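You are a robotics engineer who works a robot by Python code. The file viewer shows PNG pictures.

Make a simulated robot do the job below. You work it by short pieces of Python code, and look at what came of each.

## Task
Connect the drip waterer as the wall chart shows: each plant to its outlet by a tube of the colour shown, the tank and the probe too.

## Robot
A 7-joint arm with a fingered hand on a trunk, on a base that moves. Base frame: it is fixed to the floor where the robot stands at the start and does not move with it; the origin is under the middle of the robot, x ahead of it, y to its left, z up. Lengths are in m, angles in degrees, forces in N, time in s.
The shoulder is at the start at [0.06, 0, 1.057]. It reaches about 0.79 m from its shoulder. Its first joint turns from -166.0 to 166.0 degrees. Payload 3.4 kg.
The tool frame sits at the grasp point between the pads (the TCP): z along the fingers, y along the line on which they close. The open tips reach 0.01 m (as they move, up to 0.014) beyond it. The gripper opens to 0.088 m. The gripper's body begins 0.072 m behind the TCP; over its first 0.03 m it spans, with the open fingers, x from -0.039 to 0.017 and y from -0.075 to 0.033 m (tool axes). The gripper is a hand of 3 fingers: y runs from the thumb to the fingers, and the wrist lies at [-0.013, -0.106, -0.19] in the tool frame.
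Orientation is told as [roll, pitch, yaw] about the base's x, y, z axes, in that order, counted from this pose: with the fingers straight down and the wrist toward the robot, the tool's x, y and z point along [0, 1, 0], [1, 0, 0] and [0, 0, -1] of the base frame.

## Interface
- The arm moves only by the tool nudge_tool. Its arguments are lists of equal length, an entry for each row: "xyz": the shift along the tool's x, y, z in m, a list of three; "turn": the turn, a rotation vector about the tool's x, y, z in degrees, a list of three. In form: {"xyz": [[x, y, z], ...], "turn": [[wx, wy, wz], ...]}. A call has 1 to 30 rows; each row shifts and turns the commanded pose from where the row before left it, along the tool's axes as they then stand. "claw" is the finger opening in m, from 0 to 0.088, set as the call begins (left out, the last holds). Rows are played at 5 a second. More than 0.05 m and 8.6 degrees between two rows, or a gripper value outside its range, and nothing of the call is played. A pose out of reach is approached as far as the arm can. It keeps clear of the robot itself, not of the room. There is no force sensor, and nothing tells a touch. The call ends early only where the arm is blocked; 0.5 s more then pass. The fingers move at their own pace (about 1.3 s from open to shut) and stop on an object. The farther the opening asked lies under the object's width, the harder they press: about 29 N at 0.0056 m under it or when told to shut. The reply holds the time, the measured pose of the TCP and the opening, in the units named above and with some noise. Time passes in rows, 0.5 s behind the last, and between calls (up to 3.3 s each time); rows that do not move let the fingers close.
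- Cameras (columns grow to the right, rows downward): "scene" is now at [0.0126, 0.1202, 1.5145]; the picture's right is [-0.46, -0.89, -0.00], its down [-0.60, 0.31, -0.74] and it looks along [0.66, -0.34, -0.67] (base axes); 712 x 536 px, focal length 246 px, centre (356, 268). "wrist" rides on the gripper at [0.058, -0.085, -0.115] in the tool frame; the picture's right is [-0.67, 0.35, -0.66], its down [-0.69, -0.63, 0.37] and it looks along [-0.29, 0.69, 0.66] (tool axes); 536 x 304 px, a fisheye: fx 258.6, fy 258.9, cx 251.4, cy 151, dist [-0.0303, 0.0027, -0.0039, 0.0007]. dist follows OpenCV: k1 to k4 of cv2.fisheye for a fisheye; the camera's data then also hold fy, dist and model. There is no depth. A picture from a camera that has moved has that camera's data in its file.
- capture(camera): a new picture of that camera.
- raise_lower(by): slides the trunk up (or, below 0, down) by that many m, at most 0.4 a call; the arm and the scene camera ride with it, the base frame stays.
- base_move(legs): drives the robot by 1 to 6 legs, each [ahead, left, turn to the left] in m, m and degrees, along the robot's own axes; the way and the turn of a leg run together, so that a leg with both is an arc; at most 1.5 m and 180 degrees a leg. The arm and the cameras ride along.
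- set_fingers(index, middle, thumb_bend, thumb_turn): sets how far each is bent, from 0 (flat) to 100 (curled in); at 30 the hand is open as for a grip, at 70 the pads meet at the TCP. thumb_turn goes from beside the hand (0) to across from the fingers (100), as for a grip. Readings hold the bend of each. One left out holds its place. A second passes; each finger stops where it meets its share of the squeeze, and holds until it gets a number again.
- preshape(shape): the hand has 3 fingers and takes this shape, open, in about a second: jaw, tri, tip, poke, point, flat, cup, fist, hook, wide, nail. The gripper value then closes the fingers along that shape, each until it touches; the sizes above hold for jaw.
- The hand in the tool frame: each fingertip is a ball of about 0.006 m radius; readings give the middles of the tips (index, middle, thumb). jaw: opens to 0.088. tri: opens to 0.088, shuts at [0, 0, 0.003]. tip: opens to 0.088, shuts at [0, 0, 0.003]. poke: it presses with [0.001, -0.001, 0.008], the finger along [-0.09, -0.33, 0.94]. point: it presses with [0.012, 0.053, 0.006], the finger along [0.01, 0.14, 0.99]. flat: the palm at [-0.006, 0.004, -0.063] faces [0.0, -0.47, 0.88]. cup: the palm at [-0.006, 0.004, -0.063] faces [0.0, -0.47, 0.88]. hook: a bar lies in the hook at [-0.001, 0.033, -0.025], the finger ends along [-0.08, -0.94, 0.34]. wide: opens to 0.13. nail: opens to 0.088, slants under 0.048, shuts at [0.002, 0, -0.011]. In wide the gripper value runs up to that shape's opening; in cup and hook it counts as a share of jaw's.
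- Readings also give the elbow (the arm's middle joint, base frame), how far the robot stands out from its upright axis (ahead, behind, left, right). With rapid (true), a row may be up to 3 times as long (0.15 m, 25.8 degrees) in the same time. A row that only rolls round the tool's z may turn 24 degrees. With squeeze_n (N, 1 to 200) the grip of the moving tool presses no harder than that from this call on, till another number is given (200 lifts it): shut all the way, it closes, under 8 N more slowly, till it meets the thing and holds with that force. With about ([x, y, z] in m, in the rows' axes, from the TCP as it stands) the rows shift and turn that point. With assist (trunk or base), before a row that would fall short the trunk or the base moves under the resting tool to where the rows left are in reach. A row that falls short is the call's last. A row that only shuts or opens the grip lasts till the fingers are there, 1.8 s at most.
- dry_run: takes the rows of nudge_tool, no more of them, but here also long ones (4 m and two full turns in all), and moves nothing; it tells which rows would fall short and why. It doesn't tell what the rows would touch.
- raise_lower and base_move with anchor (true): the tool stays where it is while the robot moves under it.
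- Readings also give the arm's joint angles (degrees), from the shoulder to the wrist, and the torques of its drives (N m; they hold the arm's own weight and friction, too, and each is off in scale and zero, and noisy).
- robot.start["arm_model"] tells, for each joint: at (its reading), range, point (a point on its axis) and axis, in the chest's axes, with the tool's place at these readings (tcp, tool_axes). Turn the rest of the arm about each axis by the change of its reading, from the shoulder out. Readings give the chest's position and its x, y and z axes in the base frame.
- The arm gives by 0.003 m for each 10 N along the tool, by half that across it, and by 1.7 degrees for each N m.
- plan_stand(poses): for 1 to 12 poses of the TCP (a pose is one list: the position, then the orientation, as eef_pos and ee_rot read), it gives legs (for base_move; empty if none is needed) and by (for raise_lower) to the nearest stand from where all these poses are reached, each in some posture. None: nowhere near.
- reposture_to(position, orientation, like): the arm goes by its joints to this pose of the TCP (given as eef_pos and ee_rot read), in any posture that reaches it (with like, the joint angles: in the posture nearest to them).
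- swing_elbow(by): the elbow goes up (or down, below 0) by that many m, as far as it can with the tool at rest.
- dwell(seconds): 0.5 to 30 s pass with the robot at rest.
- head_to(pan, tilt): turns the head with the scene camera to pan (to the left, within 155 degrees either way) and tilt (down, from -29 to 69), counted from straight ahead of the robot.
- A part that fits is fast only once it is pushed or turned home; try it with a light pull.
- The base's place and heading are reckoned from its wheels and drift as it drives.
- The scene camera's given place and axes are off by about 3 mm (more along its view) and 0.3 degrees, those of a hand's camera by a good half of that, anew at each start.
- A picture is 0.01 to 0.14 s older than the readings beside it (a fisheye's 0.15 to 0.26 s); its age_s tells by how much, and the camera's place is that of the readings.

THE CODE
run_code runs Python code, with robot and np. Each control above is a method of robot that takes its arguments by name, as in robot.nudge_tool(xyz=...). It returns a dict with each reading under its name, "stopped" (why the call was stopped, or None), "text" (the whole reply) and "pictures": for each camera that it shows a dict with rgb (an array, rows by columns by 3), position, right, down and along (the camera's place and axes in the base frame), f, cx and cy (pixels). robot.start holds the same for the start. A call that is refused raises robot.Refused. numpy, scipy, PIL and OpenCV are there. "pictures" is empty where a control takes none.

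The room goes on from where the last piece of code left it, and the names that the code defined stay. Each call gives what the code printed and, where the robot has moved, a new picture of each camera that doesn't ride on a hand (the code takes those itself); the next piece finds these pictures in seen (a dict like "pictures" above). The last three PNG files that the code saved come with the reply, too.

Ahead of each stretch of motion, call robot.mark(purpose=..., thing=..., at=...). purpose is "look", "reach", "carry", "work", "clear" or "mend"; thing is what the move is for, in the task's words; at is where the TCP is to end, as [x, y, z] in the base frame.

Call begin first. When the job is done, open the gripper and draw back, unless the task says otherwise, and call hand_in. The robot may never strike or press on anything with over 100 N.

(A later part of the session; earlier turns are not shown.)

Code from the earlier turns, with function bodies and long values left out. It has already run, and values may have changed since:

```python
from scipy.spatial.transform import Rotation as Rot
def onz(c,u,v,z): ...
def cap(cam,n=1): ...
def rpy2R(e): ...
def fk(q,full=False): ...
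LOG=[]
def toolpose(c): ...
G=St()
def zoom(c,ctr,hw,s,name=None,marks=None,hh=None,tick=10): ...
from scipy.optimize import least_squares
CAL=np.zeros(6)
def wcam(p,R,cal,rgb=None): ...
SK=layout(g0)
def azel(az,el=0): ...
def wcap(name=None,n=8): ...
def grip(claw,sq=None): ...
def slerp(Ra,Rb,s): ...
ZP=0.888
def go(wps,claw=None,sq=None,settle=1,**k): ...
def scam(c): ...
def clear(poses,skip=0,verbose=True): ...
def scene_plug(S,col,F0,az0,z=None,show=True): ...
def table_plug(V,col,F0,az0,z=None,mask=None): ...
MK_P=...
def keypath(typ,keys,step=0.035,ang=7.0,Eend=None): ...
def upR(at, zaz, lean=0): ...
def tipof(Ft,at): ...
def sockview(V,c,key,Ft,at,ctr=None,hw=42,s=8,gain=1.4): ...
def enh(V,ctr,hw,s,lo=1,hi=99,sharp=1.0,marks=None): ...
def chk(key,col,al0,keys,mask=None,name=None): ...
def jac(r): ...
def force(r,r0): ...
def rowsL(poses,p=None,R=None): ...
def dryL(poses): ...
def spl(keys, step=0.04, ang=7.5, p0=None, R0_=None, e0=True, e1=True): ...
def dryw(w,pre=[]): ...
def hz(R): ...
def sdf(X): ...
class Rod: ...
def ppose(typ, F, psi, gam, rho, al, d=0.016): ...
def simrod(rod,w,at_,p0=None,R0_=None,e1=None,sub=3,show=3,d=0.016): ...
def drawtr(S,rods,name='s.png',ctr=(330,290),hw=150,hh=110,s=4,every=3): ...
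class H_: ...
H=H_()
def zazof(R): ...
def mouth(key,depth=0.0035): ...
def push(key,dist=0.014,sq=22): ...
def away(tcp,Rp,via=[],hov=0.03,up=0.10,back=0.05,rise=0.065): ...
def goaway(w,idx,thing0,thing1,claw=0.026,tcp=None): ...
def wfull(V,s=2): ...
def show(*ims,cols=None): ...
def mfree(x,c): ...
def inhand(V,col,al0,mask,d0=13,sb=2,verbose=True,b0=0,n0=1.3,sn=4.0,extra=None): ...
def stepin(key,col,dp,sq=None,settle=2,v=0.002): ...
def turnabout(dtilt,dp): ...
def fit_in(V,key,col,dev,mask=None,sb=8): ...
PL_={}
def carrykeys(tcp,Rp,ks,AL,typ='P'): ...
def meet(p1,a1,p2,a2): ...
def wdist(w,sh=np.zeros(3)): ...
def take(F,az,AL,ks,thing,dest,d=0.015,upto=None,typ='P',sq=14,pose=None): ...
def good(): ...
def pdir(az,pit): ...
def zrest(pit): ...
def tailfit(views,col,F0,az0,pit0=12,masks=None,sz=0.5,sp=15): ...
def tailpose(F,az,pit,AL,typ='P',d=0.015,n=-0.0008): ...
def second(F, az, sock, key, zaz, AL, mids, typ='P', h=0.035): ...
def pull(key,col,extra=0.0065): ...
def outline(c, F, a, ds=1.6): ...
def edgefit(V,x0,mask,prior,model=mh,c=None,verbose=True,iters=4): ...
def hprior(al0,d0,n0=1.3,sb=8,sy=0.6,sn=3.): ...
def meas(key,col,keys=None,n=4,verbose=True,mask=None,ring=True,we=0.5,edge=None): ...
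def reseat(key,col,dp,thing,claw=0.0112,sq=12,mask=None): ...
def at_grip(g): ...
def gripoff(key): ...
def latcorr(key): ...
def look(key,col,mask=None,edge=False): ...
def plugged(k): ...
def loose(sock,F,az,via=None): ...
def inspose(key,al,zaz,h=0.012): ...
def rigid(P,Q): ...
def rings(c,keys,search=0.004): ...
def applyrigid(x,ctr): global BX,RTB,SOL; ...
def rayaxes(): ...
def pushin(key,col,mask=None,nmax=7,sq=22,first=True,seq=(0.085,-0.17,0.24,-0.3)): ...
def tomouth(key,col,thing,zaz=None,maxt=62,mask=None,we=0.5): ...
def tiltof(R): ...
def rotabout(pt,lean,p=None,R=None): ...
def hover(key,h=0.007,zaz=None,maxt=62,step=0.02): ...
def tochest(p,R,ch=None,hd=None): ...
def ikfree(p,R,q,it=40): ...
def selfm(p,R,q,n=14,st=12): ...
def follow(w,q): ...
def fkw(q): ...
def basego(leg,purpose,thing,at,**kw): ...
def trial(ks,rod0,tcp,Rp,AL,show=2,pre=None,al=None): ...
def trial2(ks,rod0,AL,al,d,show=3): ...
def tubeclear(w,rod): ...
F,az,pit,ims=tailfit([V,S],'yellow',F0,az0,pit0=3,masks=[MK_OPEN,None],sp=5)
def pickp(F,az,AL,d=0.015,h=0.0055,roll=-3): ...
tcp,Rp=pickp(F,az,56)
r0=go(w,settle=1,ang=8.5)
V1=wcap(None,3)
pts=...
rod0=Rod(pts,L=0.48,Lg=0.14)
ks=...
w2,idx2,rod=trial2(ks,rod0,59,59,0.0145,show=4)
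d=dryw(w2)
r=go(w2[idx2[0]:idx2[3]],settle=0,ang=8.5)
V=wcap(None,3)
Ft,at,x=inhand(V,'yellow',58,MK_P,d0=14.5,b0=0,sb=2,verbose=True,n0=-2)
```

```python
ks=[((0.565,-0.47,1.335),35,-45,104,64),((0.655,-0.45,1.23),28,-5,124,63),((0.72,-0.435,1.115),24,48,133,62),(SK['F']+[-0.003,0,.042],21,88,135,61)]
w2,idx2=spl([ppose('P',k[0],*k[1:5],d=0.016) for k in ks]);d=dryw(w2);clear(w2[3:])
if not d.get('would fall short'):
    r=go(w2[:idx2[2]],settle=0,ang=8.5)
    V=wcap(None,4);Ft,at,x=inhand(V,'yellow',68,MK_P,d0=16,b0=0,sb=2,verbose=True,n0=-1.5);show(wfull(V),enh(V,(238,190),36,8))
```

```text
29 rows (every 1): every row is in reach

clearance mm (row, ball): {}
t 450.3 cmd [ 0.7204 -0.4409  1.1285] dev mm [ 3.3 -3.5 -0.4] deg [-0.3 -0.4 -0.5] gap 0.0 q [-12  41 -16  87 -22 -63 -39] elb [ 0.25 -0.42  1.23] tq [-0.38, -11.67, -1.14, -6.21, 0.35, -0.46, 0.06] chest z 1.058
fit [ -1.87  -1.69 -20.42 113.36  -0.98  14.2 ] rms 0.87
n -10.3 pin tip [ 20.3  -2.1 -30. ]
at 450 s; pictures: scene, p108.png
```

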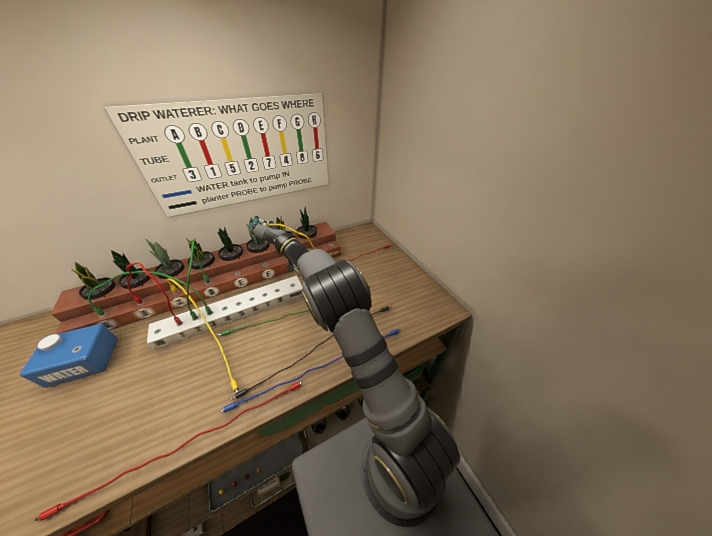

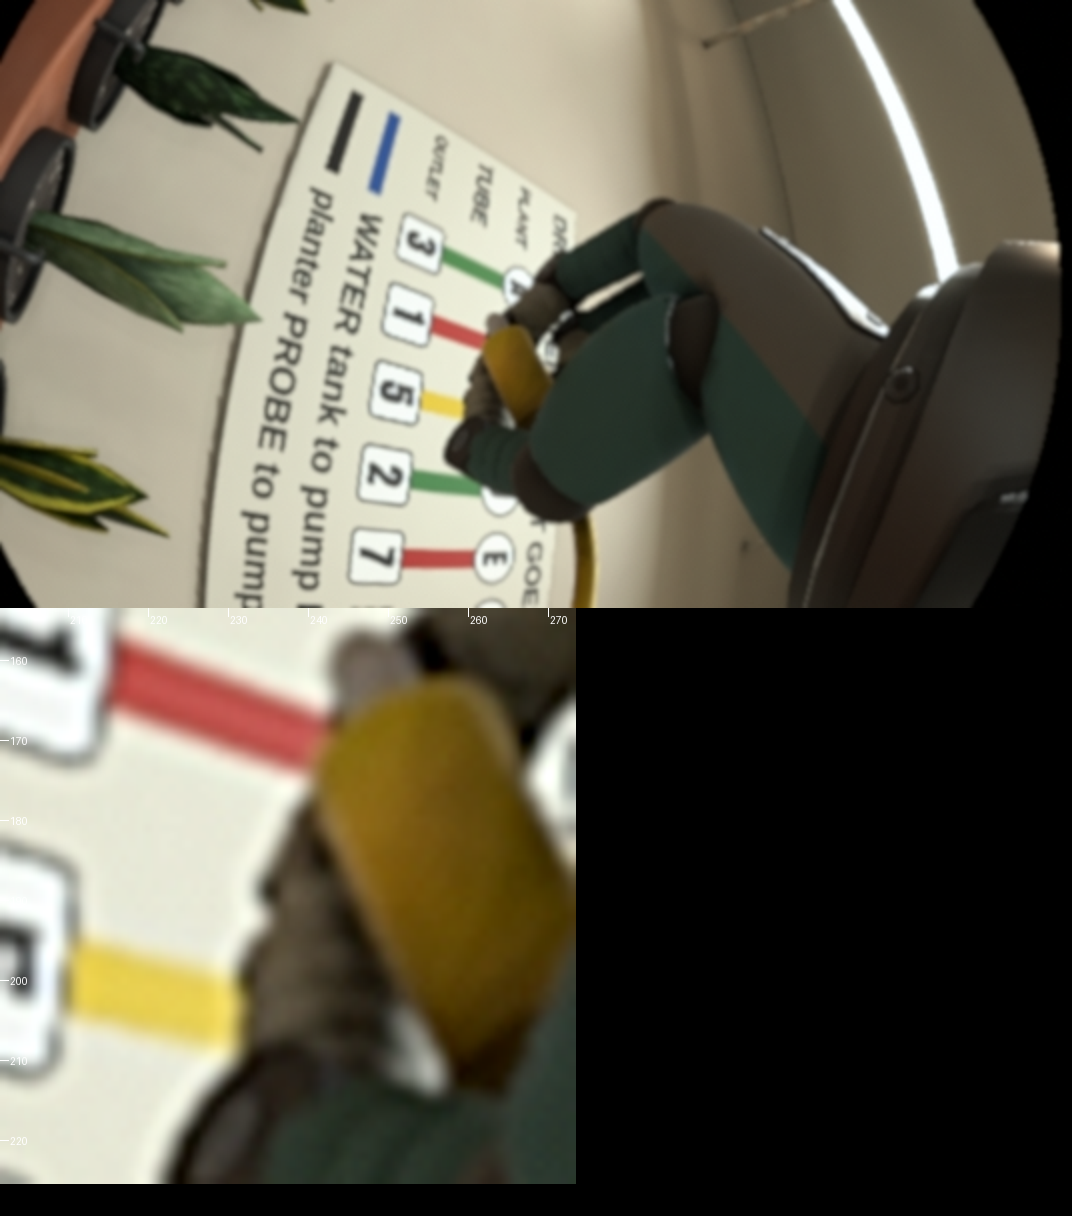

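```python
S=scam(cap('scene',8));show(zoom(S,(300,255),70,8,hh=55,tick=10))
ks=[((0.655,-0.37,1.14),40,20,108),((0.565,-0.24,1.10),65,-5,70),((0.51,-0.14,0.985),82,-10,22),((0.50,-0.115,0.897),85,0,0)]
w2,idx2=spl([ppose('P',k[0],*k[1:4],62,d=0.016) for k in ks]);d=dryw(w2);clear(w2);print(wdist(w2).round(2));print(follow(w2,G.r['joint angles'])[::3].round(0))
```

```text
23 rows (every 1): every row is in reach

clearance mm (row, ball): {'table': (6, 22, 3)}
[0.45 0.44 0.43 0.42 0.41 0.4  0.39 0.38 0.37 0.36 0.35 0.34 0.34 0.33 0.33 0.32 0.33 0.33 0.34 0.34 0.36 0.38 0.39]
[[-13.  39. -15.  90. -19. -67. -39.]
 [-14.  37.  -6. 100.  -1. -83. -38.]
 [-17.  32.   3. 109.   9. -89. -30.]
 [-18.  28.  13. 117.  20. -88. -16.]
 [-19.  24.  22. 123.  29. -80.  -6.]
 [-16.  19.  27. 126.  30. -58.   4.]
 [-13.  22.  29. 123.  26. -37.  11.]
 [-23.  30.  19. 112.  46. -15.  -7.]]
at 450 s; pictures: scene, p109.png
```

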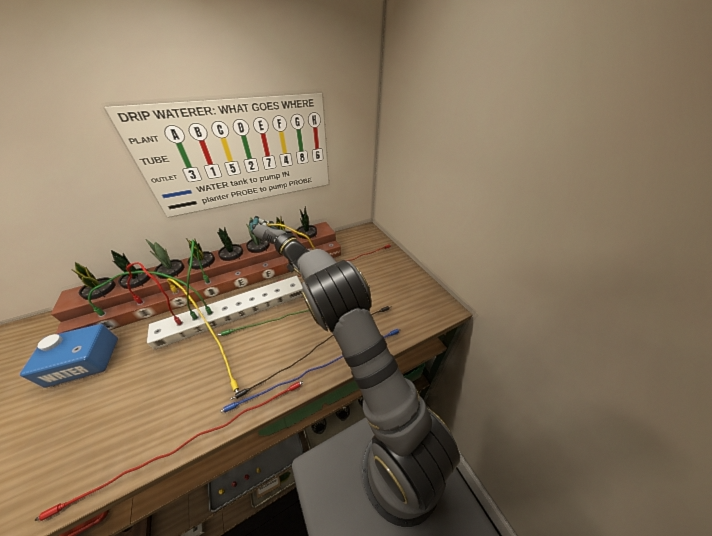

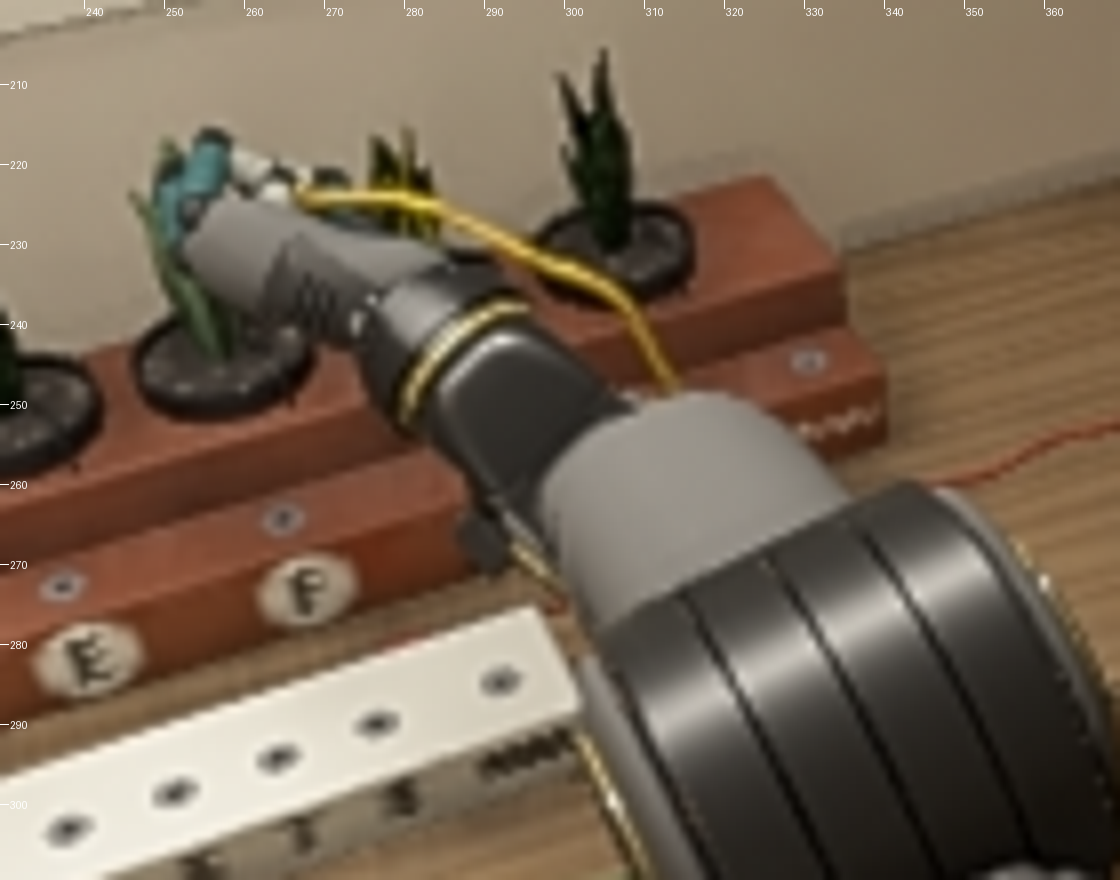

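```python
robot.mark(purpose='mend',thing='yellow tube (slipped in the fingers), lay it down to grip anew',at=w2[-1][0].tolist())
r=go(w2,settle=0,ang=8.5);V=wcap(None,3);show(wfull(V))
```

```text
t 456.2 cmd [ 0.5009 -0.1279  0.8876] dev mm [ 8.1 -1.9 -2.2] deg [-0.3 -0.2 -0.3] gap 0.0 q [-31  32  10 107  57  -9 -16] elb [ 0.2  -0.35  1.26] tq [-0.41, -10.44, 0.91, -4.73, 0.0, -0.31, 0.05] chest z 1.058
at 456 s; pictures: scene, p110.png
```

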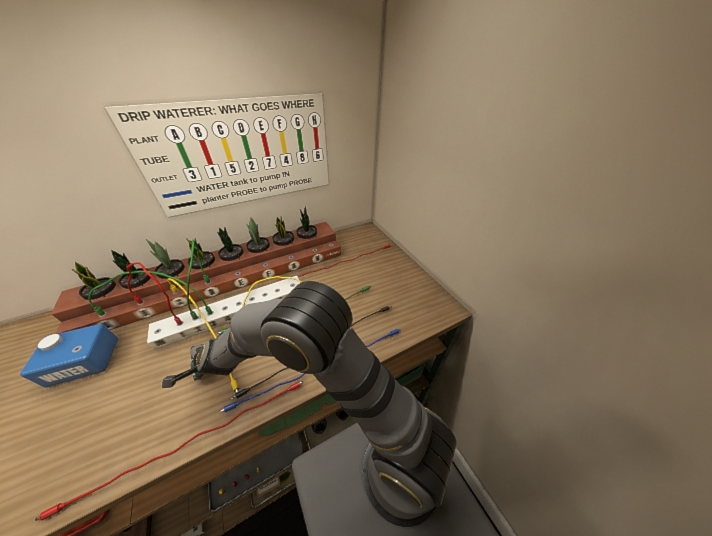

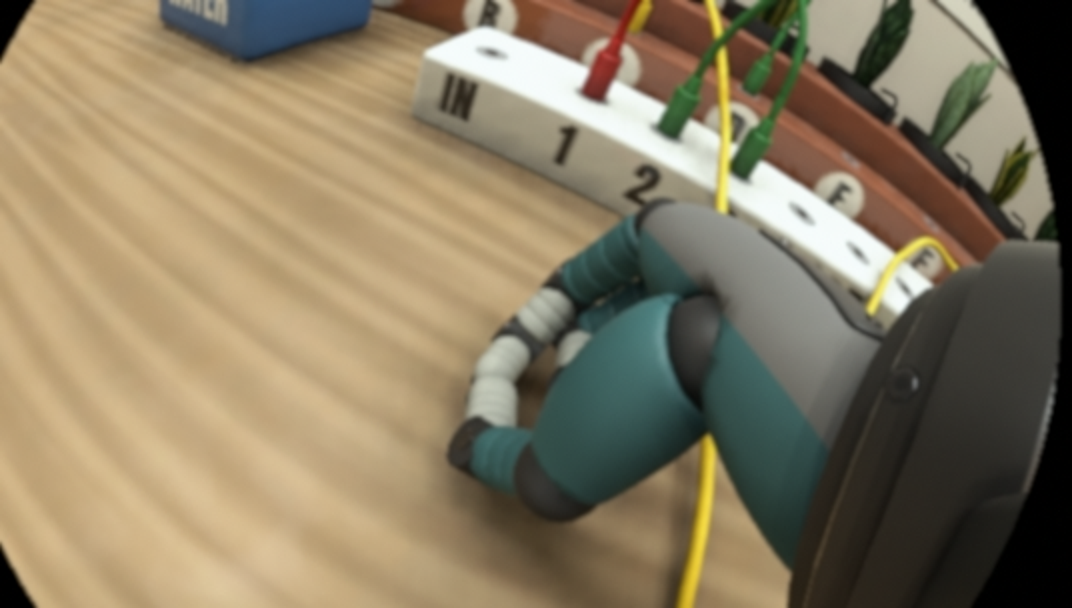

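```python
S=scam(cap('scene',8));show(zoom(S,(290,300),100,7,hh=70,tick=10));c=cap('wrist',1);print((toolpose(c)[0]-G.p)*1e3)
```

```text
[ 5.9132 -0.9979 -3.0928]
at 456 s; pictures: p111.png
```

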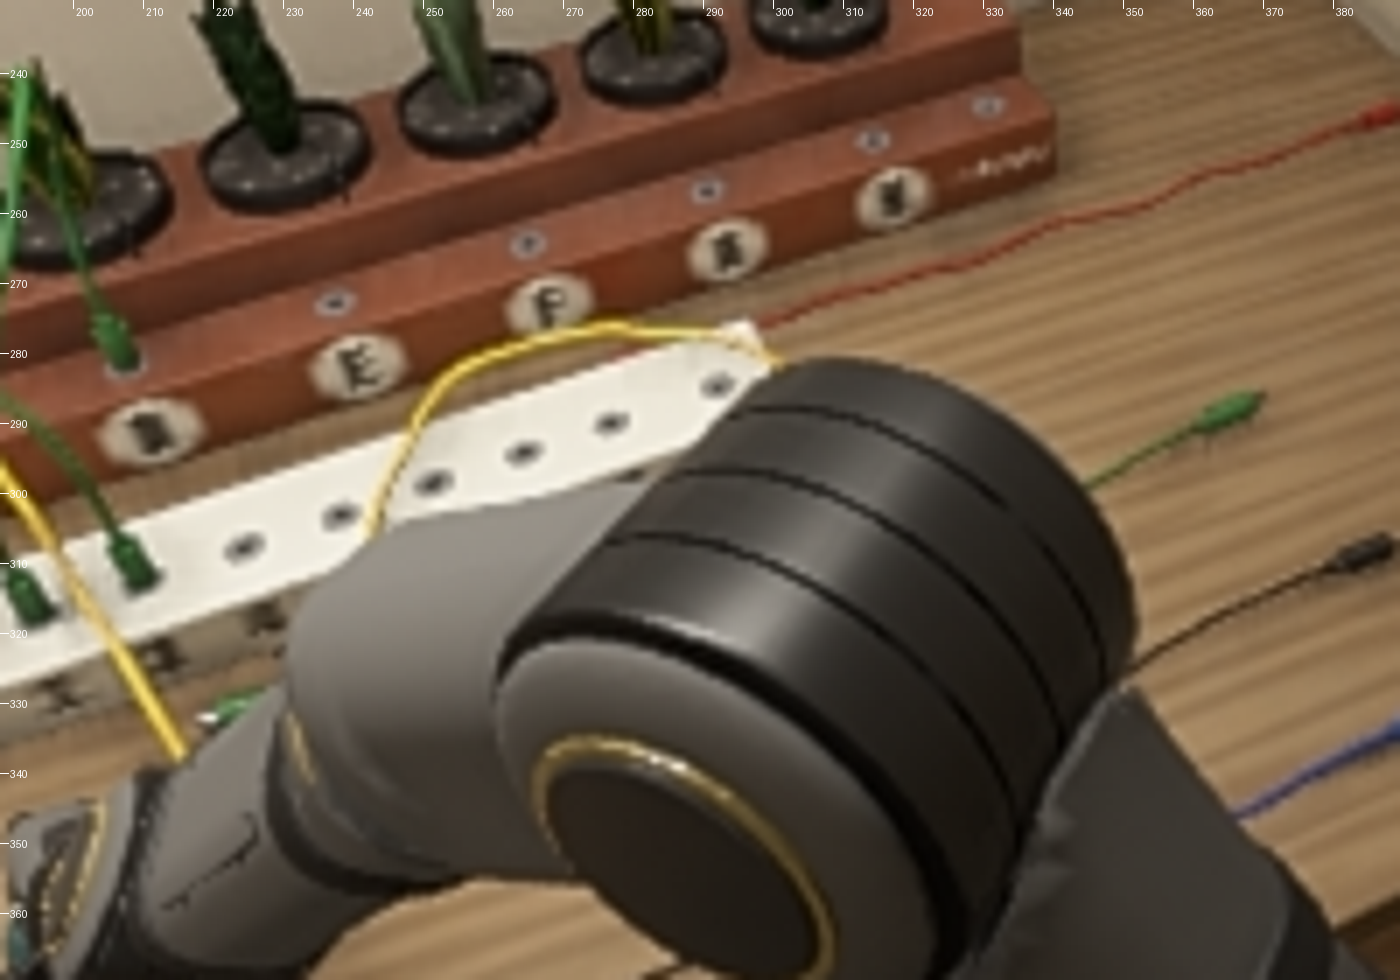

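```python
tcp,Rp=pickp(np.array([0.545,-0.26,ZP]),130,58)
w,idx=spl([((0.505,-0.15,0.97),slerp(G.R,Rp,0.3)),(tcp+[-0.02,0,0.13],Rp)]);dryw(w);clear(w[1:])
robot.mark(purpose='mend',thing='yellow tube for plant F (nearer plug)',at=w[-1][0].tolist())
r=go(w,claw=0.024,sq=8,settle=1,ang=8.5);V=wcap();S=scam(cap('scene',8));show(wfull(V));show(zoom(S,(290,300),100,6,hh=70,tick=10))
```

```text
8 rows (every 1): every row is in reach

clearance mm (row, ball): {}
t 458.3 cmd [ 0.532  -0.2676  1.0074] dev mm [ 5.  -1.7  1.2] deg [-0.4 -0.1 -0.6] gap 0.0242 q [-16  34 -10  78  54  66 -50] elb [ 0.23 -0.41  1.26] tq [0.46, -10.64, -0.01, -6.12, 0.59, 0.05, 0.0] chest z 1.0575
at 458 s; pictures: scene, p112.png, p113.png
```

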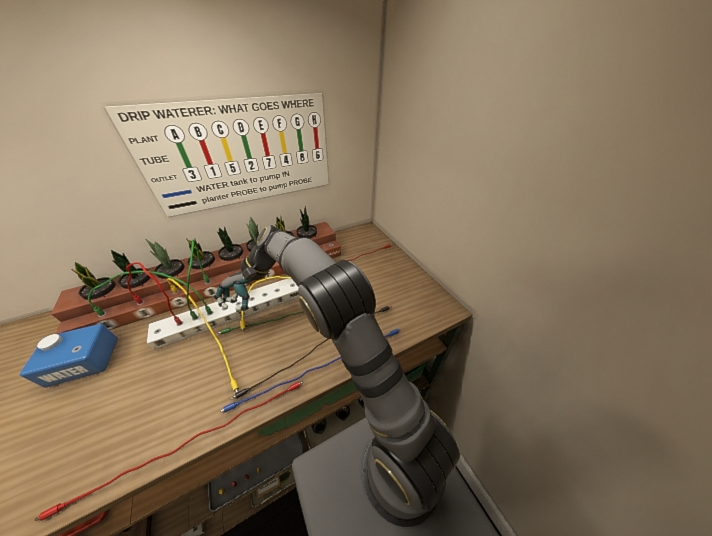

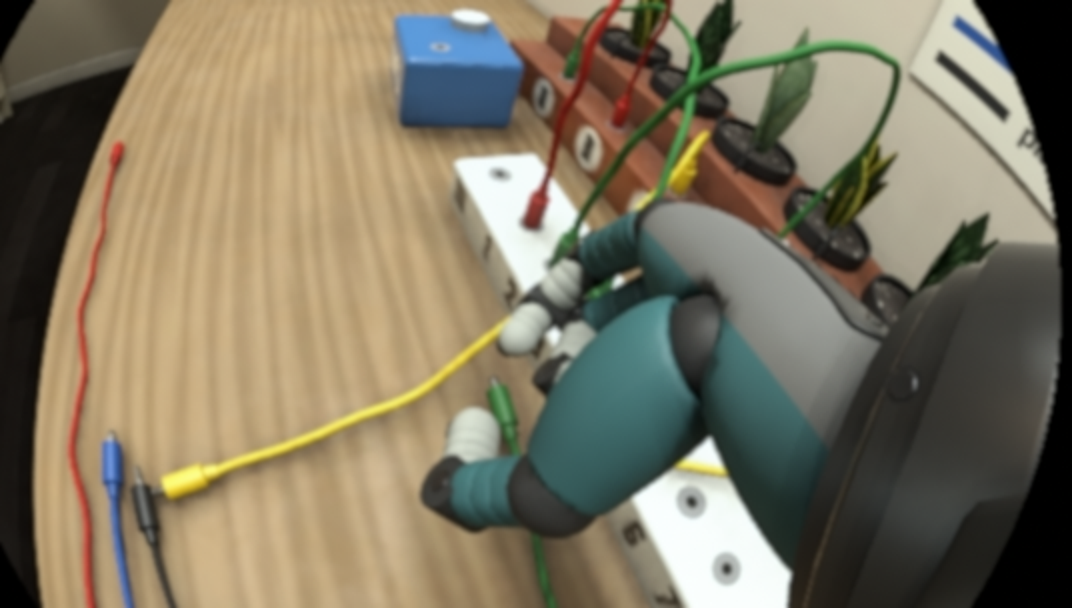

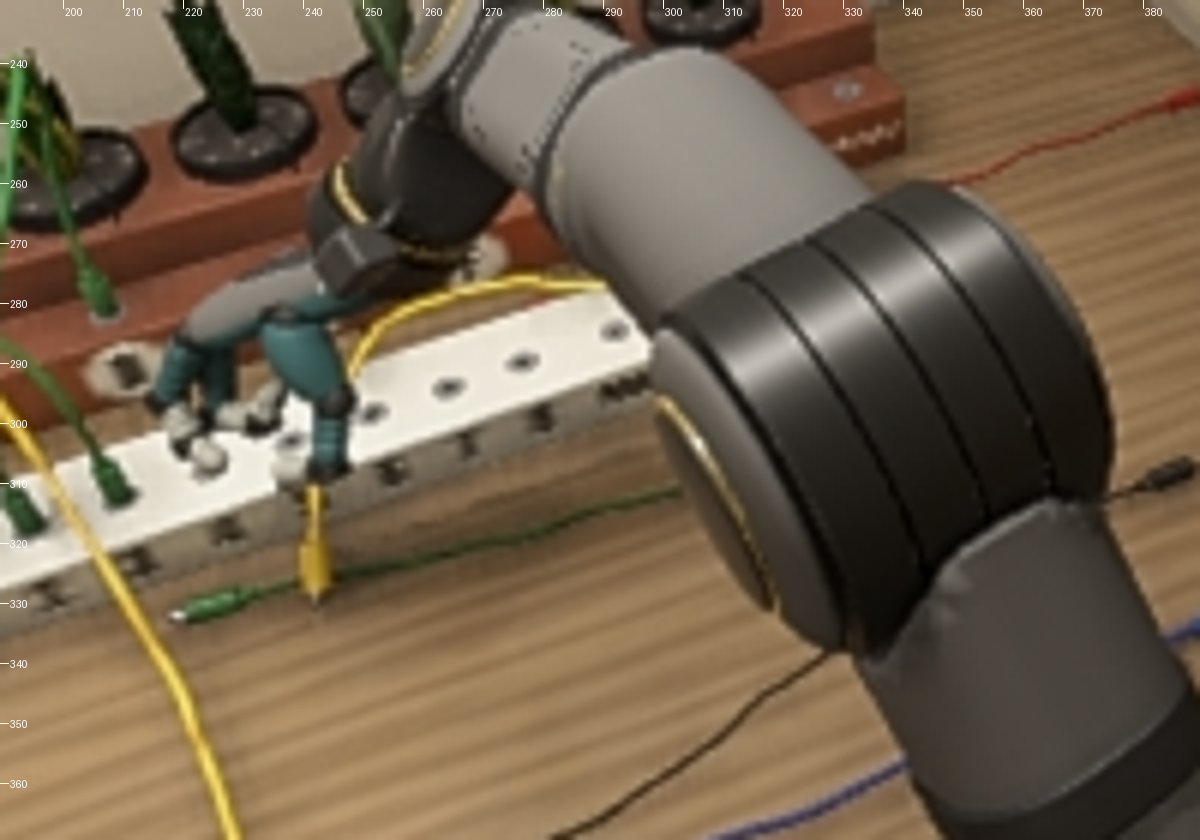

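```python
Fy,azy,pity,ims=tailfit([S],'yellow',onz(S,242.3,328,0.89),160,pit0=25);print(Fy,azy,pity);PL_['Yn']=(Fy,azy)
F,az=scene_plug(S,'red',*PL_['R2']);print(F,az,PL_['R2'],PL_['R2r'])
F,az=PL_['R2'];AL=58
tcp,Rp=pickp(F,az,AL,h=0.003)
rodR=Rod([F,F-azel(az)*0.03,(0.36,-0.05,0.885),(0.335,-0.22,0.885),PL_['R2r'][0]],L=0.485,Lg=0.14)
for i in range(10):rodR.step((F,azel(az)),None)
ks=[((0.42,0.10,1.0),80,-24,35),((0.47,0.01,1.11),68,-22,85),((0.52,-0.12,1.20),52,-8,100),((0.575,-0.26,1.245),34,14,107),((0.64,-0.345,1.22),22,38,112),((0.72,-0.35,1.11),17,64,120),(SK['E']+[-0.003,0,.04],14,87,127)]
w2,idx2,rod=trial(ks,rodR,tcp,Rp,AL,show=3);print(tubeclear(w2,rod));clear(w2[3:])
w,idx=spl([(tcp+[0,0,0.11],slerp(G.R,Rp,0.95)),(tcp+[0,0,0.03],Rp,1.3)]);dryw(w+[(tcp,Rp)]);d=dryw(w2,w+[(tcp,Rp)]);print(follow(w+[(tcp,Rp)]+w2,G.r['joint angles'])[::5].round(0))
drawtr(S,[rod],ctr=(190,340),hw=190,hh=170,s=3)
```

```text
fit [ 573.12 -270.69  887.55  159.3    24.47] rms 0.81
[ 0.5731 -0.2707  0.8876] 159.2951187728419 24.467188900908145
fit [376.32 140.02  83.08] rms 0.51
[0.3763 0.14   0.888 ] 83.08143357690061 (array([0.3766, 0.1387, 0.888 ]), np.float64(82.88001089614676)) (array([ 0.3266, -0.3382,  0.888 ]), np.float64(-96.52141234457547))
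* 2 [0.38 0.13 0.91] wd 0.50 tail [ 0.324 -0.342  0.888] 263 2 My 3 |M| 3
  5 [0.4  0.11 0.95] wd 0.47 tail [ 0.324 -0.344  0.888] 264 2 My 3 |M| 4
* 8 [0.43 0.09 0.99] wd 0.46 tail [ 0.323 -0.347  0.888] 265 2 My 2 |M| 4
  11 [0.45 0.06 1.04] wd 0.48 tail [ 0.32  -0.348  0.888] 262 2 My 2 |M| 6
  14 [0.46 0.02 1.08] wd 0.49 tail [ 0.313 -0.351  0.888] 255 3 My 1 |M| 8
* 16 [ 0.48 -0.02  1.12] wd 0.48 tail [ 0.307 -0.351  0.888] 244 3 My -0 |M| 10
  17 [ 0.49 -0.05  1.14] wd 0.47 tail [ 0.305 -0.352  0.888] 241 2 My -1 |M| 11
* 20 [ 0.52 -0.15  1.21] wd 0.42 tail [ 0.302 -0.355  0.887] 218 -13 My -2 |M| 13
  23 [ 0.56 -0.26  1.25] wd 0.38 tail [ 0.311 -0.354  0.888] 192 -56 My -6 |M| 16
* 24 [ 0.58 -0.29  1.25] wd 0.38 tail [ 0.33  -0.353  0.888] 182 -61 My -7 |M| 17
  26 [ 0.62 -0.34  1.24] wd 0.39 tail [ 0.37  -0.364  0.888] 166 -65 My -9 |M| 20
* 28 [ 0.66 -0.36  1.21] wd 0.42 tail [ 0.394 -0.374  0.888] 169 -63 My -10 |M| 21
  29 [ 0.69 -0.36  1.18] wd 0.44 tail [ 0.394 -0.375  0.888] 169 -58 My -10 |M| 19
* 31 [ 0.73 -0.36  1.11] wd 0.48 tail [ 0.394 -0.375  0.887] 169 -47 My -10 |M| 17
  32 [ 0.75 -0.35  1.08] wd 0.49 tail [ 0.393 -0.375  0.887] 172 -42 My -10 |M| 17
* 35 [ 0.78 -0.33  0.98] wd 0.54 tail [ 0.392 -0.375  0.887] 181 -24 My -10 |M| 16
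end [ 0.39  -0.376  0.887] 182 -23
[(36, 11), (37, 11), (38, 11), (39, 11), (39, 11), (38, 11), (38, 11), (37, 11), (37, 11), (37, 11), (37, 11), (37, 11), (37, 11), (37, 11), (36, 11), (36, 11), (36, 11), (36, 11), (35, 11), (35, 11), (35, 11), (35, 11), (34, 11), (26, 13), (22, 13), (19, 13), (16, 13), (15, 13), (13, 13), (10, 13), (8, 13), (7, 13), (6, 13), (5, 13), (4, 13), (2, 13)]
clearance mm (row, ball): {}
17 rows (every 1): every row is in reach

36 rows (every 2): every row is in reach

[[ -18.   31.   -9.   84.   55.   62.  -49.]
 [ -56.   21.  -11.   99.   41.   21.    1.]
 [-100.   48.  -48.   74.   22.   29.   66.]
 [-102.   61.  -49.   72.   24.   24.   78.]
 [-109.   63.  -58.   79.   23.   16.   85.]
 [-124.  106.  -95.   88.   34.   13.  119.]
 [-107.  128. -123.   77.   20.   41.  135.]
 [ -95.  133. -130.   91.    4.   33.  126.]
 [ -77.  128. -134.  111.  -10.   -6.  113.]
 [ -58.  116. -137.  100.  -21.  -35.  100.]
 [ -44.  111. -135.   68.  -30.  -44.   96.]]
at 458 s; pictures: scene, s.png
```

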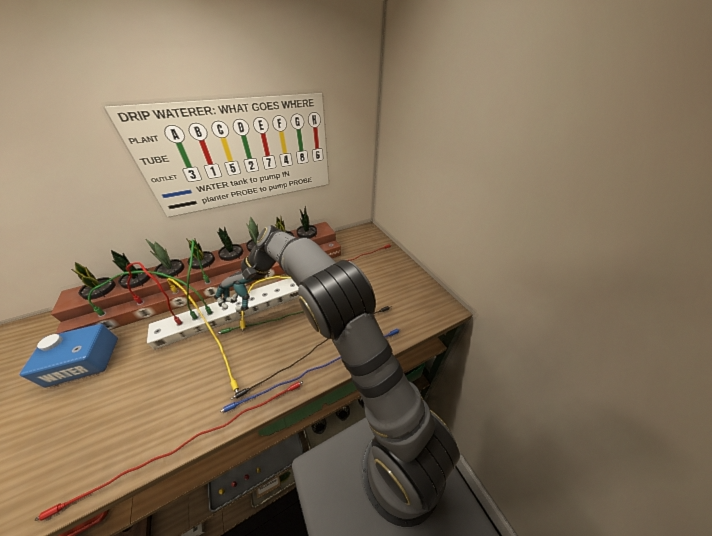

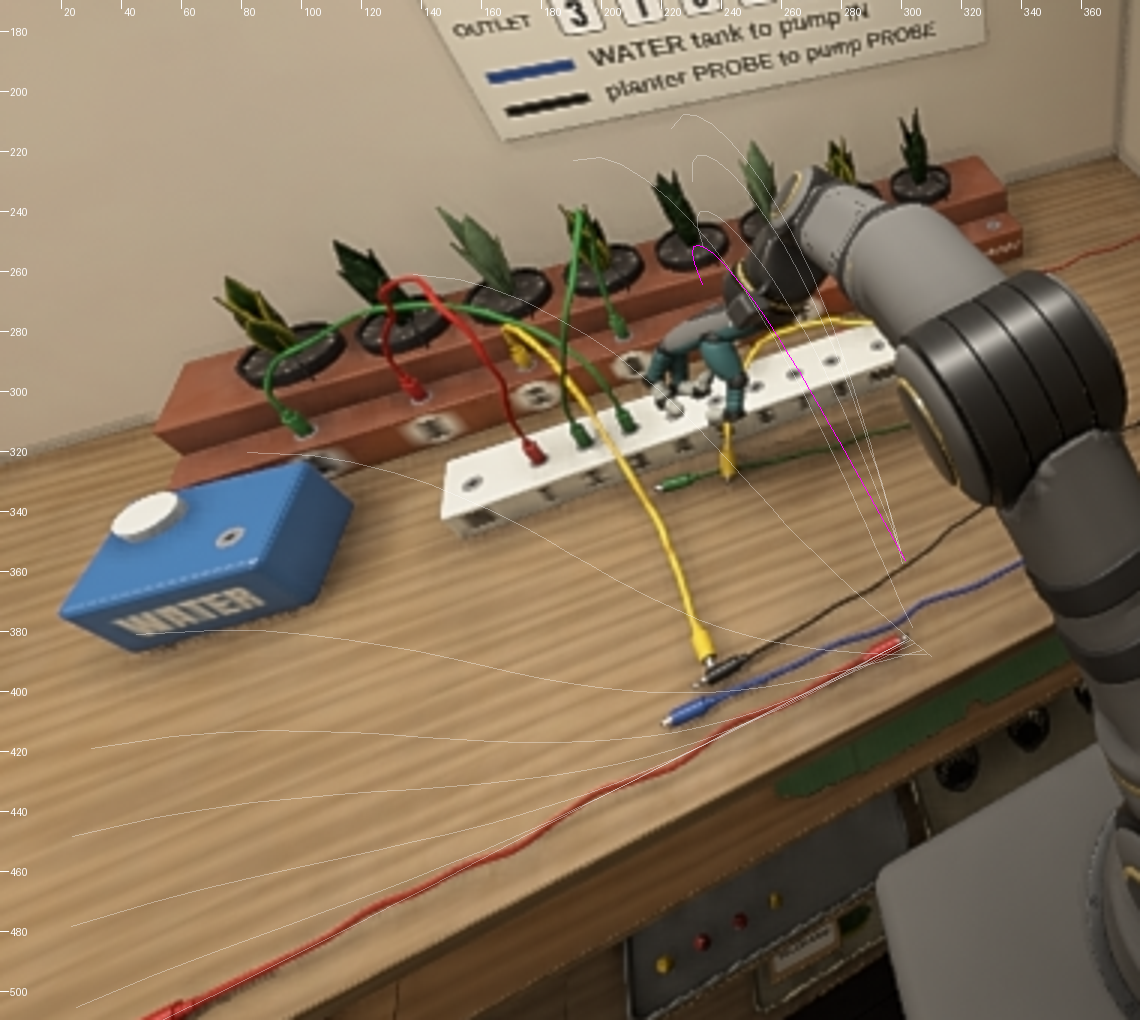

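```python
ks=[((0.43,0.115,1.0),78,-24,35),((0.50,0.035,1.11),66,-24,82),((0.55,-0.12,1.215),48,-12,95),((0.575,-0.30,1.275),34,8,102),((0.60,-0.425,1.255),30,32,106),((0.69,-0.40,1.125),24,60,114),(SK['E']+[-0.003,0,.04],20,87,121)]
w2,idx2,rod=trial(ks,rodR,tcp,Rp,AL,show=3);print(tubeclear(w2,rod)[20:]);clear(w2[3:]);d=dryw(w2,w+[(tcp,Rp)])
```

```text
* 2 [0.38 0.13 0.91] wd 0.50 tail [ 0.324 -0.341  0.888] 263 2 My 3 |M| 3
  5 [0.4  0.12 0.95] wd 0.48 tail [ 0.325 -0.339  0.888] 264 2 My 2 |M| 3
* 8 [0.44 0.1  0.99] wd 0.48 tail [ 0.322 -0.333  0.888] 260 2 My 1 |M| 3
  11 [0.47 0.08 1.04] wd 0.51 tail [ 0.319 -0.328  0.888] 253 3 My 2 |M| 5
  14 [0.49 0.04 1.09] wd 0.53 tail [ 0.316 -0.326  0.888] 245 2 My 1 |M| 7
* 16 [0.51 0.   1.12] wd 0.53 tail [ 0.316 -0.326  0.888] 241 1 My -0 |M| 8
  17 [ 0.52 -0.03  1.15] wd 0.52 tail [ 0.315 -0.326  0.887] 236 0 My -0 |M| 10
  20 [ 0.55 -0.13  1.21] wd 0.47 tail [ 0.314 -0.328  0.887] 216 -15 My -1 |M| 12
* 21 [ 0.55 -0.17  1.23] wd 0.45 tail [ 0.313 -0.328  0.887] 206 -24 My -1 |M| 12
  23 [ 0.56 -0.24  1.26] wd 0.41 tail [ 0.315 -0.328  0.888] 189 -54 My -4 |M| 14
* 26 [ 0.58 -0.36  1.28] wd 0.37 tail [ 0.385 -0.357  0.888] 143 -71 My -7 |M| 18
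* 29 [ 0.61 -0.44  1.26] wd 0.37 tail [ 0.426 -0.448  0.888] 130 -76 My -8 |M| 21
  32 [ 0.68 -0.41  1.16] wd 0.42 tail [ 0.425 -0.449  0.887] 130 -65 My -5 |M| 15
* 33 [ 0.7  -0.4   1.12] wd 0.44 tail [ 0.425 -0.449  0.887] 138 -60 My -5 |M| 15
  35 [ 0.74 -0.38  1.06] wd 0.48 tail [ 0.423 -0.449  0.887] 157 -47 My -3 |M| 14
* 38 [ 0.78 -0.33  0.98] wd 0.54 tail [ 0.419 -0.45   0.887] 185 -26 My -5 |M| 15
end [ 0.416 -0.452  0.887] 189 -25
[(36, 11), (36, 11), (35, 11), (33, 11), (30, 13), (27, 13), (24, 13), (21, 13), (20, 13), (21, 13), (21, 13), (22, 13), (25, 13), (28, 13), (30, 13), (32, 13), (32, 13), (30, 13), (27, 13)]
clearance mm (row, ball): {}
39 rows (every 2): would fall short: row 23, 24, 25, 26, 27, 28 (row 23: joint 5 at its end (1 is at the shoulder); short by 0.038 m and 7.0 degrees; another posture of the arm reaches the last pose; with assist the robot looks for a place from which the rows are in reach)
at 458 s; pictures: scene
```

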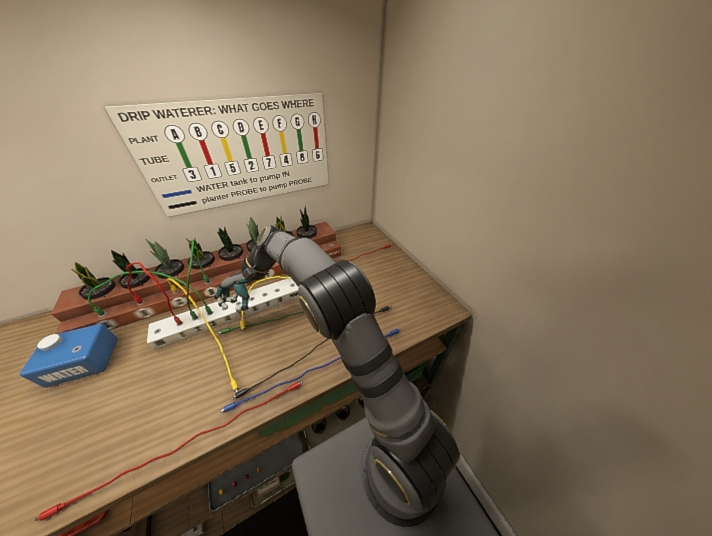

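```python
def elbowup(p,R,q,it=25):
    p,R=tochest(p,R)
    for i in range(it):
        q,e,J,pts=ikfree(p,R,q);v=np.linalg.svd(J)[2][-1];h=(fk(q+v*0.5,True)[2][3][2]-fk(q-v*0.5,True)[2][3][2])
        if abs(h)<2e-5:break
        q=q+v*np.clip(h*8000,-8,8)
    return q
def bendpath(w,q,every=2):
    for i,x in enumerate(w):
        q=elbowup(x[0],x[1],np.array(q,float))
        if i%every==0:print(i,q.round(0),'bend',(q[5]*np.array([np.cos(np.radians(q[4])),np.sin(np.radians(q[4]))])).round(0))
bendpath(w+[(tcp,Rp)]+w2,G.r['joint angles'])
```

```text
0 [-13.  31.  -2.  84.  52.  60. -47.] bend [37. 47.]
2 [-24.  23.  -0.  96.  53.  42. -36.] bend [25. 34.]
4 [-40.  20.  -1. 100.  46.  25. -14.] bend [18. 18.]
6 [-62.  24. -10.  95.  17.  17.  33.] bend [16.  5.]
8 [-72.  32. -10.  85. -19.  22.  80.] bend [21. -7.]
10 [-72.  39.  -2.  74. -36.  31. 102.] bend [ 25. -19.]
12 [-74.  42.  -2.  70. -40.  35. 108.] bend [ 27. -23.]
14 [-74.  48.  -1.  72. -50.  31. 121.] bend [ 20. -24.]
16 [-74.  53.  -1.  72. -58.  28. 131.] bend [ 15. -24.]
18 [-73.  51.   0.  72. -56.  30. 128.] bend [ 17. -25.]
20 [-75.  47.  -1.  77. -74.  31. 147.] bend [  8. -30.]
22 [ -76.   47.   -1.   82. -102.   42.  175.] bend [ -9. -41.]
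24 [ -76.   51.   -1.   82. -115.   57.  187.] bend [-24. -52.]
26 [ -76.   54.   -1.   77. -118.   68.  185.] bend [-32. -60.]
28 [ -75.   60.   -1.   70. -121.   80.  178.] bend [-41. -69.]
30 [ -72.   65.   -1.   62. -126.   91.  170.] bend [-53. -74.]
32 [ -68.   66.   -1.   58. -131.   97.  161.] bend [-64. -73.]
34 [ -63.   58.   -1.   67. -136.  101.  155.] bend [-72. -70.]
36 [ -57.   46.   -1.   80. -139.  102.  148.] bend [-77. -66.]
38 [ -51.   35.   -2.   92. -143.   99.  143.] bend [-79. -60.]
40 [ -44.   23.   -3.  103. -148.   92.  137.] bend [-78. -50.]
42 [ -38.   12.   -7.  111. -153.   82.  134.] bend [-73. -37.]
44 [ -31.    4.  -15.  117. -166.   65.  136.] bend [-63. -16.]
46 [ -27.    3.  -18.  114. -177.   49.  135.] bend [-49.  -3.]
48 [ -21.   14.  -12.  106. -178.   40.  129.] bend [-40.  -1.]
50 [ -14.   26.   -2.   94. -176.   31.  118.] bend [-31.  -2.]
52 [ -17.   38.   -2.   80. -166.   19.  105.] bend [-19.  -5.]
54 [ -27.   55.  -16.   59. -134.    3.   81.] bend [-2. -2.]
at 458 s; pictures: none, as the robot has not moved
```

```python
def bends(w,q):
    o=[]
    for x in w:q=elbowup(x[0],x[1],np.array(q,float));o.append(np.r_[q[5]*np.array([np.cos(np.radians(q[4])),np.sin(np.radians(q[4]))]),q])
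    return np.array(o)
for up in(14,18,22,26):
    Rv=Rot.from_rotvec(np.radians(up)*azel(55-90)).as_matrix()@slerp(G.R,Rp,0.7)
    w,idx=spl([((0.43,-0.04,1.04),Rv),(tcp+[0,-0.015,0.10],slerp(Rv,Rp,0.75)),(tcp+[0,0,0.03],Rp,1.3)])
    B=bends(w,G.r['joint angles']);print(up,B[3:12,:2].round(0).tolist(),B[-1,2:].round(0));dryw(w2,w+[(tcp,Rp)])
```

```text
14 [[7.0, 31.0], [1.0, 23.0], [-2.0, 13.0], [-3.0, 5.0], [-1.0, 1.0], [3.0, -2.0], [9.0, -9.0], [14.0, -18.0], [17.0, -21.0]] [-74.  50.  -1.  72. 127. -30. -55.]
39 rows (every 2): every row is in reach

18 [[3.0, 33.0], [-4.0, 25.0], [-9.0, 15.0], [-10.0, 6.0], [-8.0, 0.0], [-2.0, -1.0], [6.0, 1.0], [13.0, -6.0], [17.0, -17.0]] [-74.  50.  -1.  72. 127. -30. -55.]
39 rows (every 2): every row is in reach

22 [[-1.0, 36.0], [-9.0, 28.0], [-15.0, 18.0], [-17.0, 8.0], [-15.0, -1.0], [-9.0, -7.0], [1.0, 2.0], [10.0, 1.0], [16.0, -11.0]] [-74.  50.  -1.  72. 127. -30. -55.]
39 rows (every 2): every row is in reach

26 [[-3.0, 40.0], [-14.0, 31.0], [-21.0, 21.0], [-23.0, 10.0], [-22.0, 0.0], [-15.0, -8.0], [-5.0, -14.0], [4.0, -20.0], [11.0, -23.0]] [ -72.   50.    1.   72.  304.   31. -234.]
39 rows (every 2): every row is in reach
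at 458 s; pictures: scene
```

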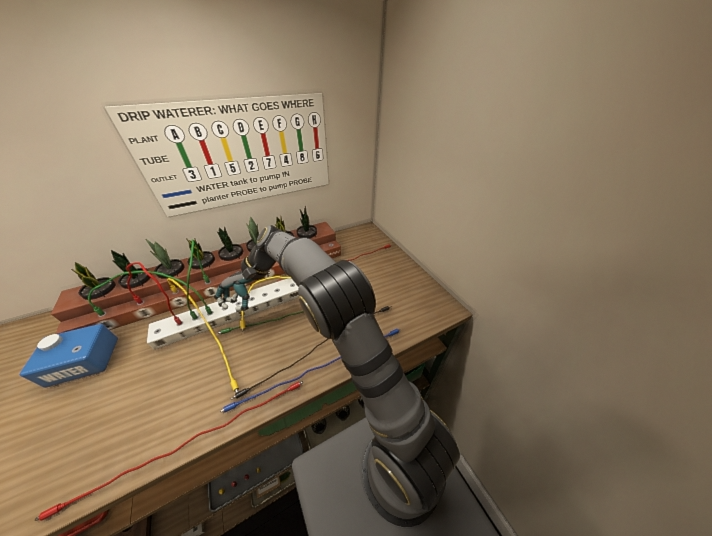

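```python
Rv=Rot.from_rotvec(np.radians(18)*azel(55-90)).as_matrix()@slerp(G.R,Rp,0.7)
w,idx=spl([((0.43,-0.04,1.04),Rv),(tcp+[0,-0.015,0.10],slerp(Rv,Rp,0.75)),(tcp+[0,0,0.03],Rp,1.3)])
robot.mark(purpose='reach',thing='red tube for plant E',at=tcp.tolist())
r=go(w,settle=2,ang=8.5);V=wcap();F,az,im=table_plug(V,'red',F,az);print(F,az);dryw(w2,[(tcp,Rp)])
S=scam(cap('scene',8));show(im,zoom(S,(290,310),100,5,hh=70,tick=10))
```

```text
t 462.1 cmd [0.3758 0.1283 0.9049] dev mm [ 8.9  1.5 -4.3] deg [-0.2 -0.1 -0.7] gap 0.0242 q [-80  52 -11  70 140 -28 -62] elb [ 0.13 -0.22  1.19] tq [0.2, -12.43, -1.0, -5.94, -0.4, 0.15, 0.06] chest z 1.0575
fit [369.07 136.47  83.73] rms 0.63
[0.3691 0.1365 0.888 ] 83.7264311748382
39 rows (every 2): every row is in reach
at 462 s; pictures: scene, p114.png
```

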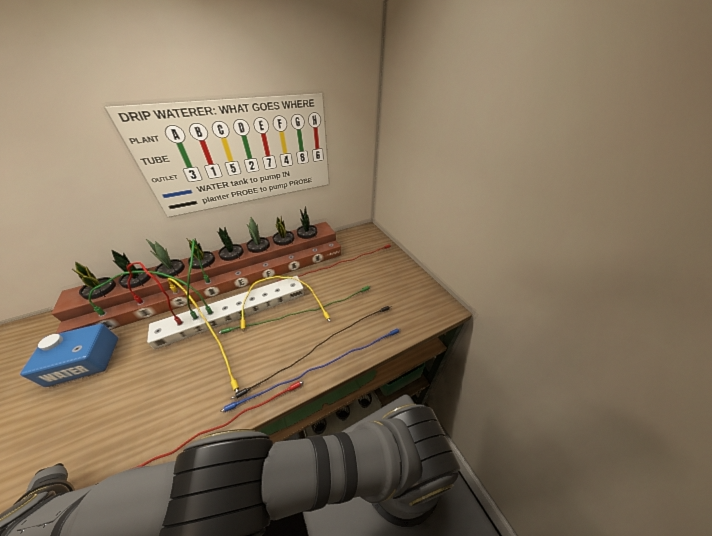

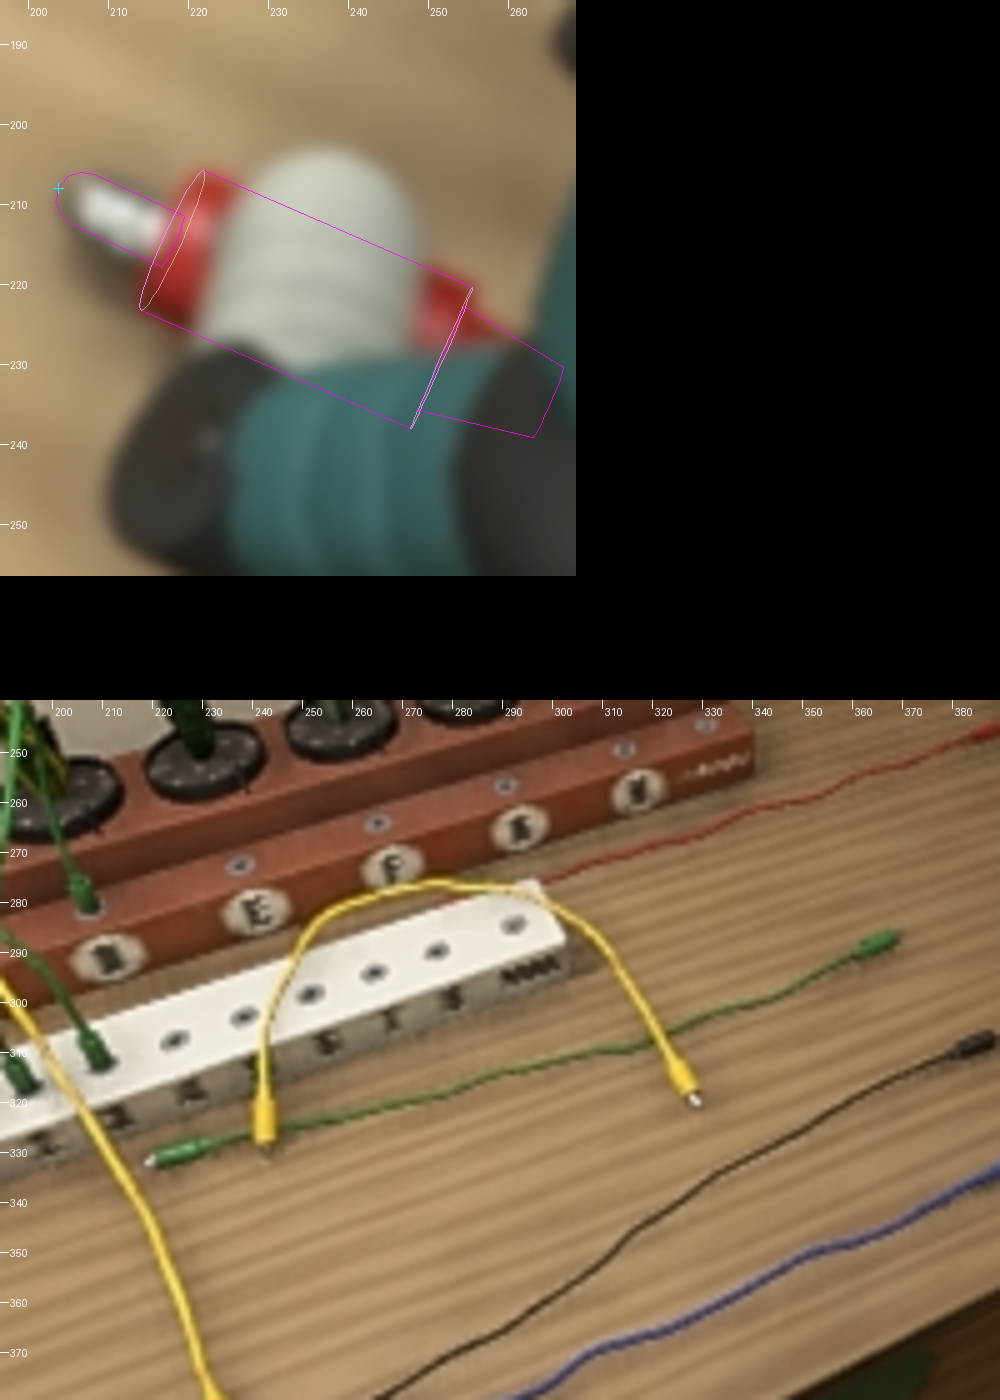

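```python
def refit(n=22,tmin=0,apply=True):
    L=[x for x in LOG[-n:] if x[0]['clock']>tmin];P=np.array([x[1] for x in L]);D=np.array([np.array(x[0]['eef_pos'])-x[1] for x in L])
    W=np.array([Rot.from_matrix(rpy2R(x[0]['ee_rot'])@x[2].T).as_rotvec() for x in L])
    f=lambda e:np.r_[((e[:3]*1e-3+np.cross(np.radians(e[3:]),P-G.p)-D)/0.001).ravel(),((e[3:]-np.degrees(W))/0.15).ravel()]
    s=least_squares(f,np.zeros(6),loss='soft_l1');print(len(L),'offset mm/deg',s.x.round(2),'rms mm',np.sqrt((s.fun[:3*len(L)]**2).mean()).round(2),'last',s.fun[3*len(L)-3:3*len(L)].round(1))
    if apply:G.p=G.p+s.x[:3]*1e-3;G.R=Rot.from_rotvec(np.radians(s.x[3:])).as_matrix()@G.R;G.tfit=G.r['clock']
    return s.x
x=refit(24,400)
V=wcam(G.p,G.R,CAL,V['rgb']);F,az,im=table_plug(V,'red',PL_['R2'][0],83);print(F,az,PL_['R2'])
Fy2,azy2,pity2,ims=tailfit([S],'yellow',onz(S,327.3,317.5,0.888),185,pit0=8);print(Fy2,azy2,pity2);PL_['Yr']=(Fy2,azy2)
```

```text
20 offset mm/deg [ 9.39  0.48 -2.99 -0.24 -0.22 -0.59] rms mm 0.9 last [ 0.5 -1.   1.3]
fit [377.09 136.87  83.11] rms 0.62
[0.3771 0.1369 0.888 ] 83.10855986416915 (array([0.3766, 0.1387, 0.888 ]), np.float64(82.88001089614676))
fit [ 475.51 -499.47  887.81  179.3    18.  ] rms 1.17
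[ 0.4755 -0.4995  0.8878] 179.29934251083873 18.00217721278278
at 462 s; pictures: none, as the robot has not moved
```

```python
def deep(tcp,Rp,col,thing,dest,at,AL,d=0.015,fmin=2.0,lift=0.022,mask=None):
    r0=G.r;robot.mark(purpose='reach',thing=thing,at=tcp.tolist())
    r=go([(tcp+[0,0,0.009],Rp,0.012),(tcp,Rp,0.0045)],settle=0,quiet=True)
    for k in range(3):
        Fz=force(r,r0)[0];print('F',Fz.round(1),'dev',((np.array(r['eef_pos'])-G.p)*1e3).round(1))
        if Fz[2]>fmin or k==2:break
        r=go([(G.p-[0,0,0.0014],None)],settle=0,quiet=True)
    H.Vopen=wcap(None,2);grip(0.0,8)
    robot.mark(purpose='carry',thing=thing+' to '+dest,at=list(at))
    r=go([(G.p,None),(G.p+[0,0,lift],None,0.0075)],settle=0)
    H.Vlift=wcap(None,3);H.Ft,H.at,x=inhand(H.Vlift,col,AL,MK_P if mask is None else mask,d0=d*1e3,b0=0,sb=2,verbose=True,n0=-1.5);H.al,H.d,H.n0,H.ims=x[3],x[5],H.n,[]
    return [enh(H.Vopen,(238,190),36,6),enh(H.Vlift,(238,190),36,6)]
tcp,Rp=pickp(F,az,58,d=0.0145,h=0.003)
show(*deep(tcp,Rp,'red','red tube','plant E',SK['E']+[0,0,0.05],58))
```

```text
F [1.4 1.3 4.4] dev [-0.2 -0.2  2.4]
t 465.2 gap 0.0104 tips [[0.0029, 0.0079, -0.0122], [-0.0069, -0.0024, -0.0431], [0.0016, -0.013, -0.012]] bend [75.0, 95.0, 50.0, 100.0] dev [-0.9 -0.5  0.8] tq [-0.87, -11.92, -0.94, -4.76, -0.18, 0.14, 0.05]
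t 466.6 cmd [0.3764 0.127  0.8969] dev mm [-0.7  0.6 -0.8] deg [ 0.1 -0.  -0.1] gap 0.0082 q [-80  51 -11  73 138 -26 -59] elb [ 0.13 -0.22  1.2 ] tq [0.35, -13.0, -0.79, -6.17, -0.27, 0.03, 0.01] chest z 1.0575
fit [  2.83  -1.82 -11.92  55.3    2.16  14.2 ] rms 0.8
n -1.1 pin tip [22.7 -0.9  1.8]
at 467 s; pictures: scene, p115.png
```

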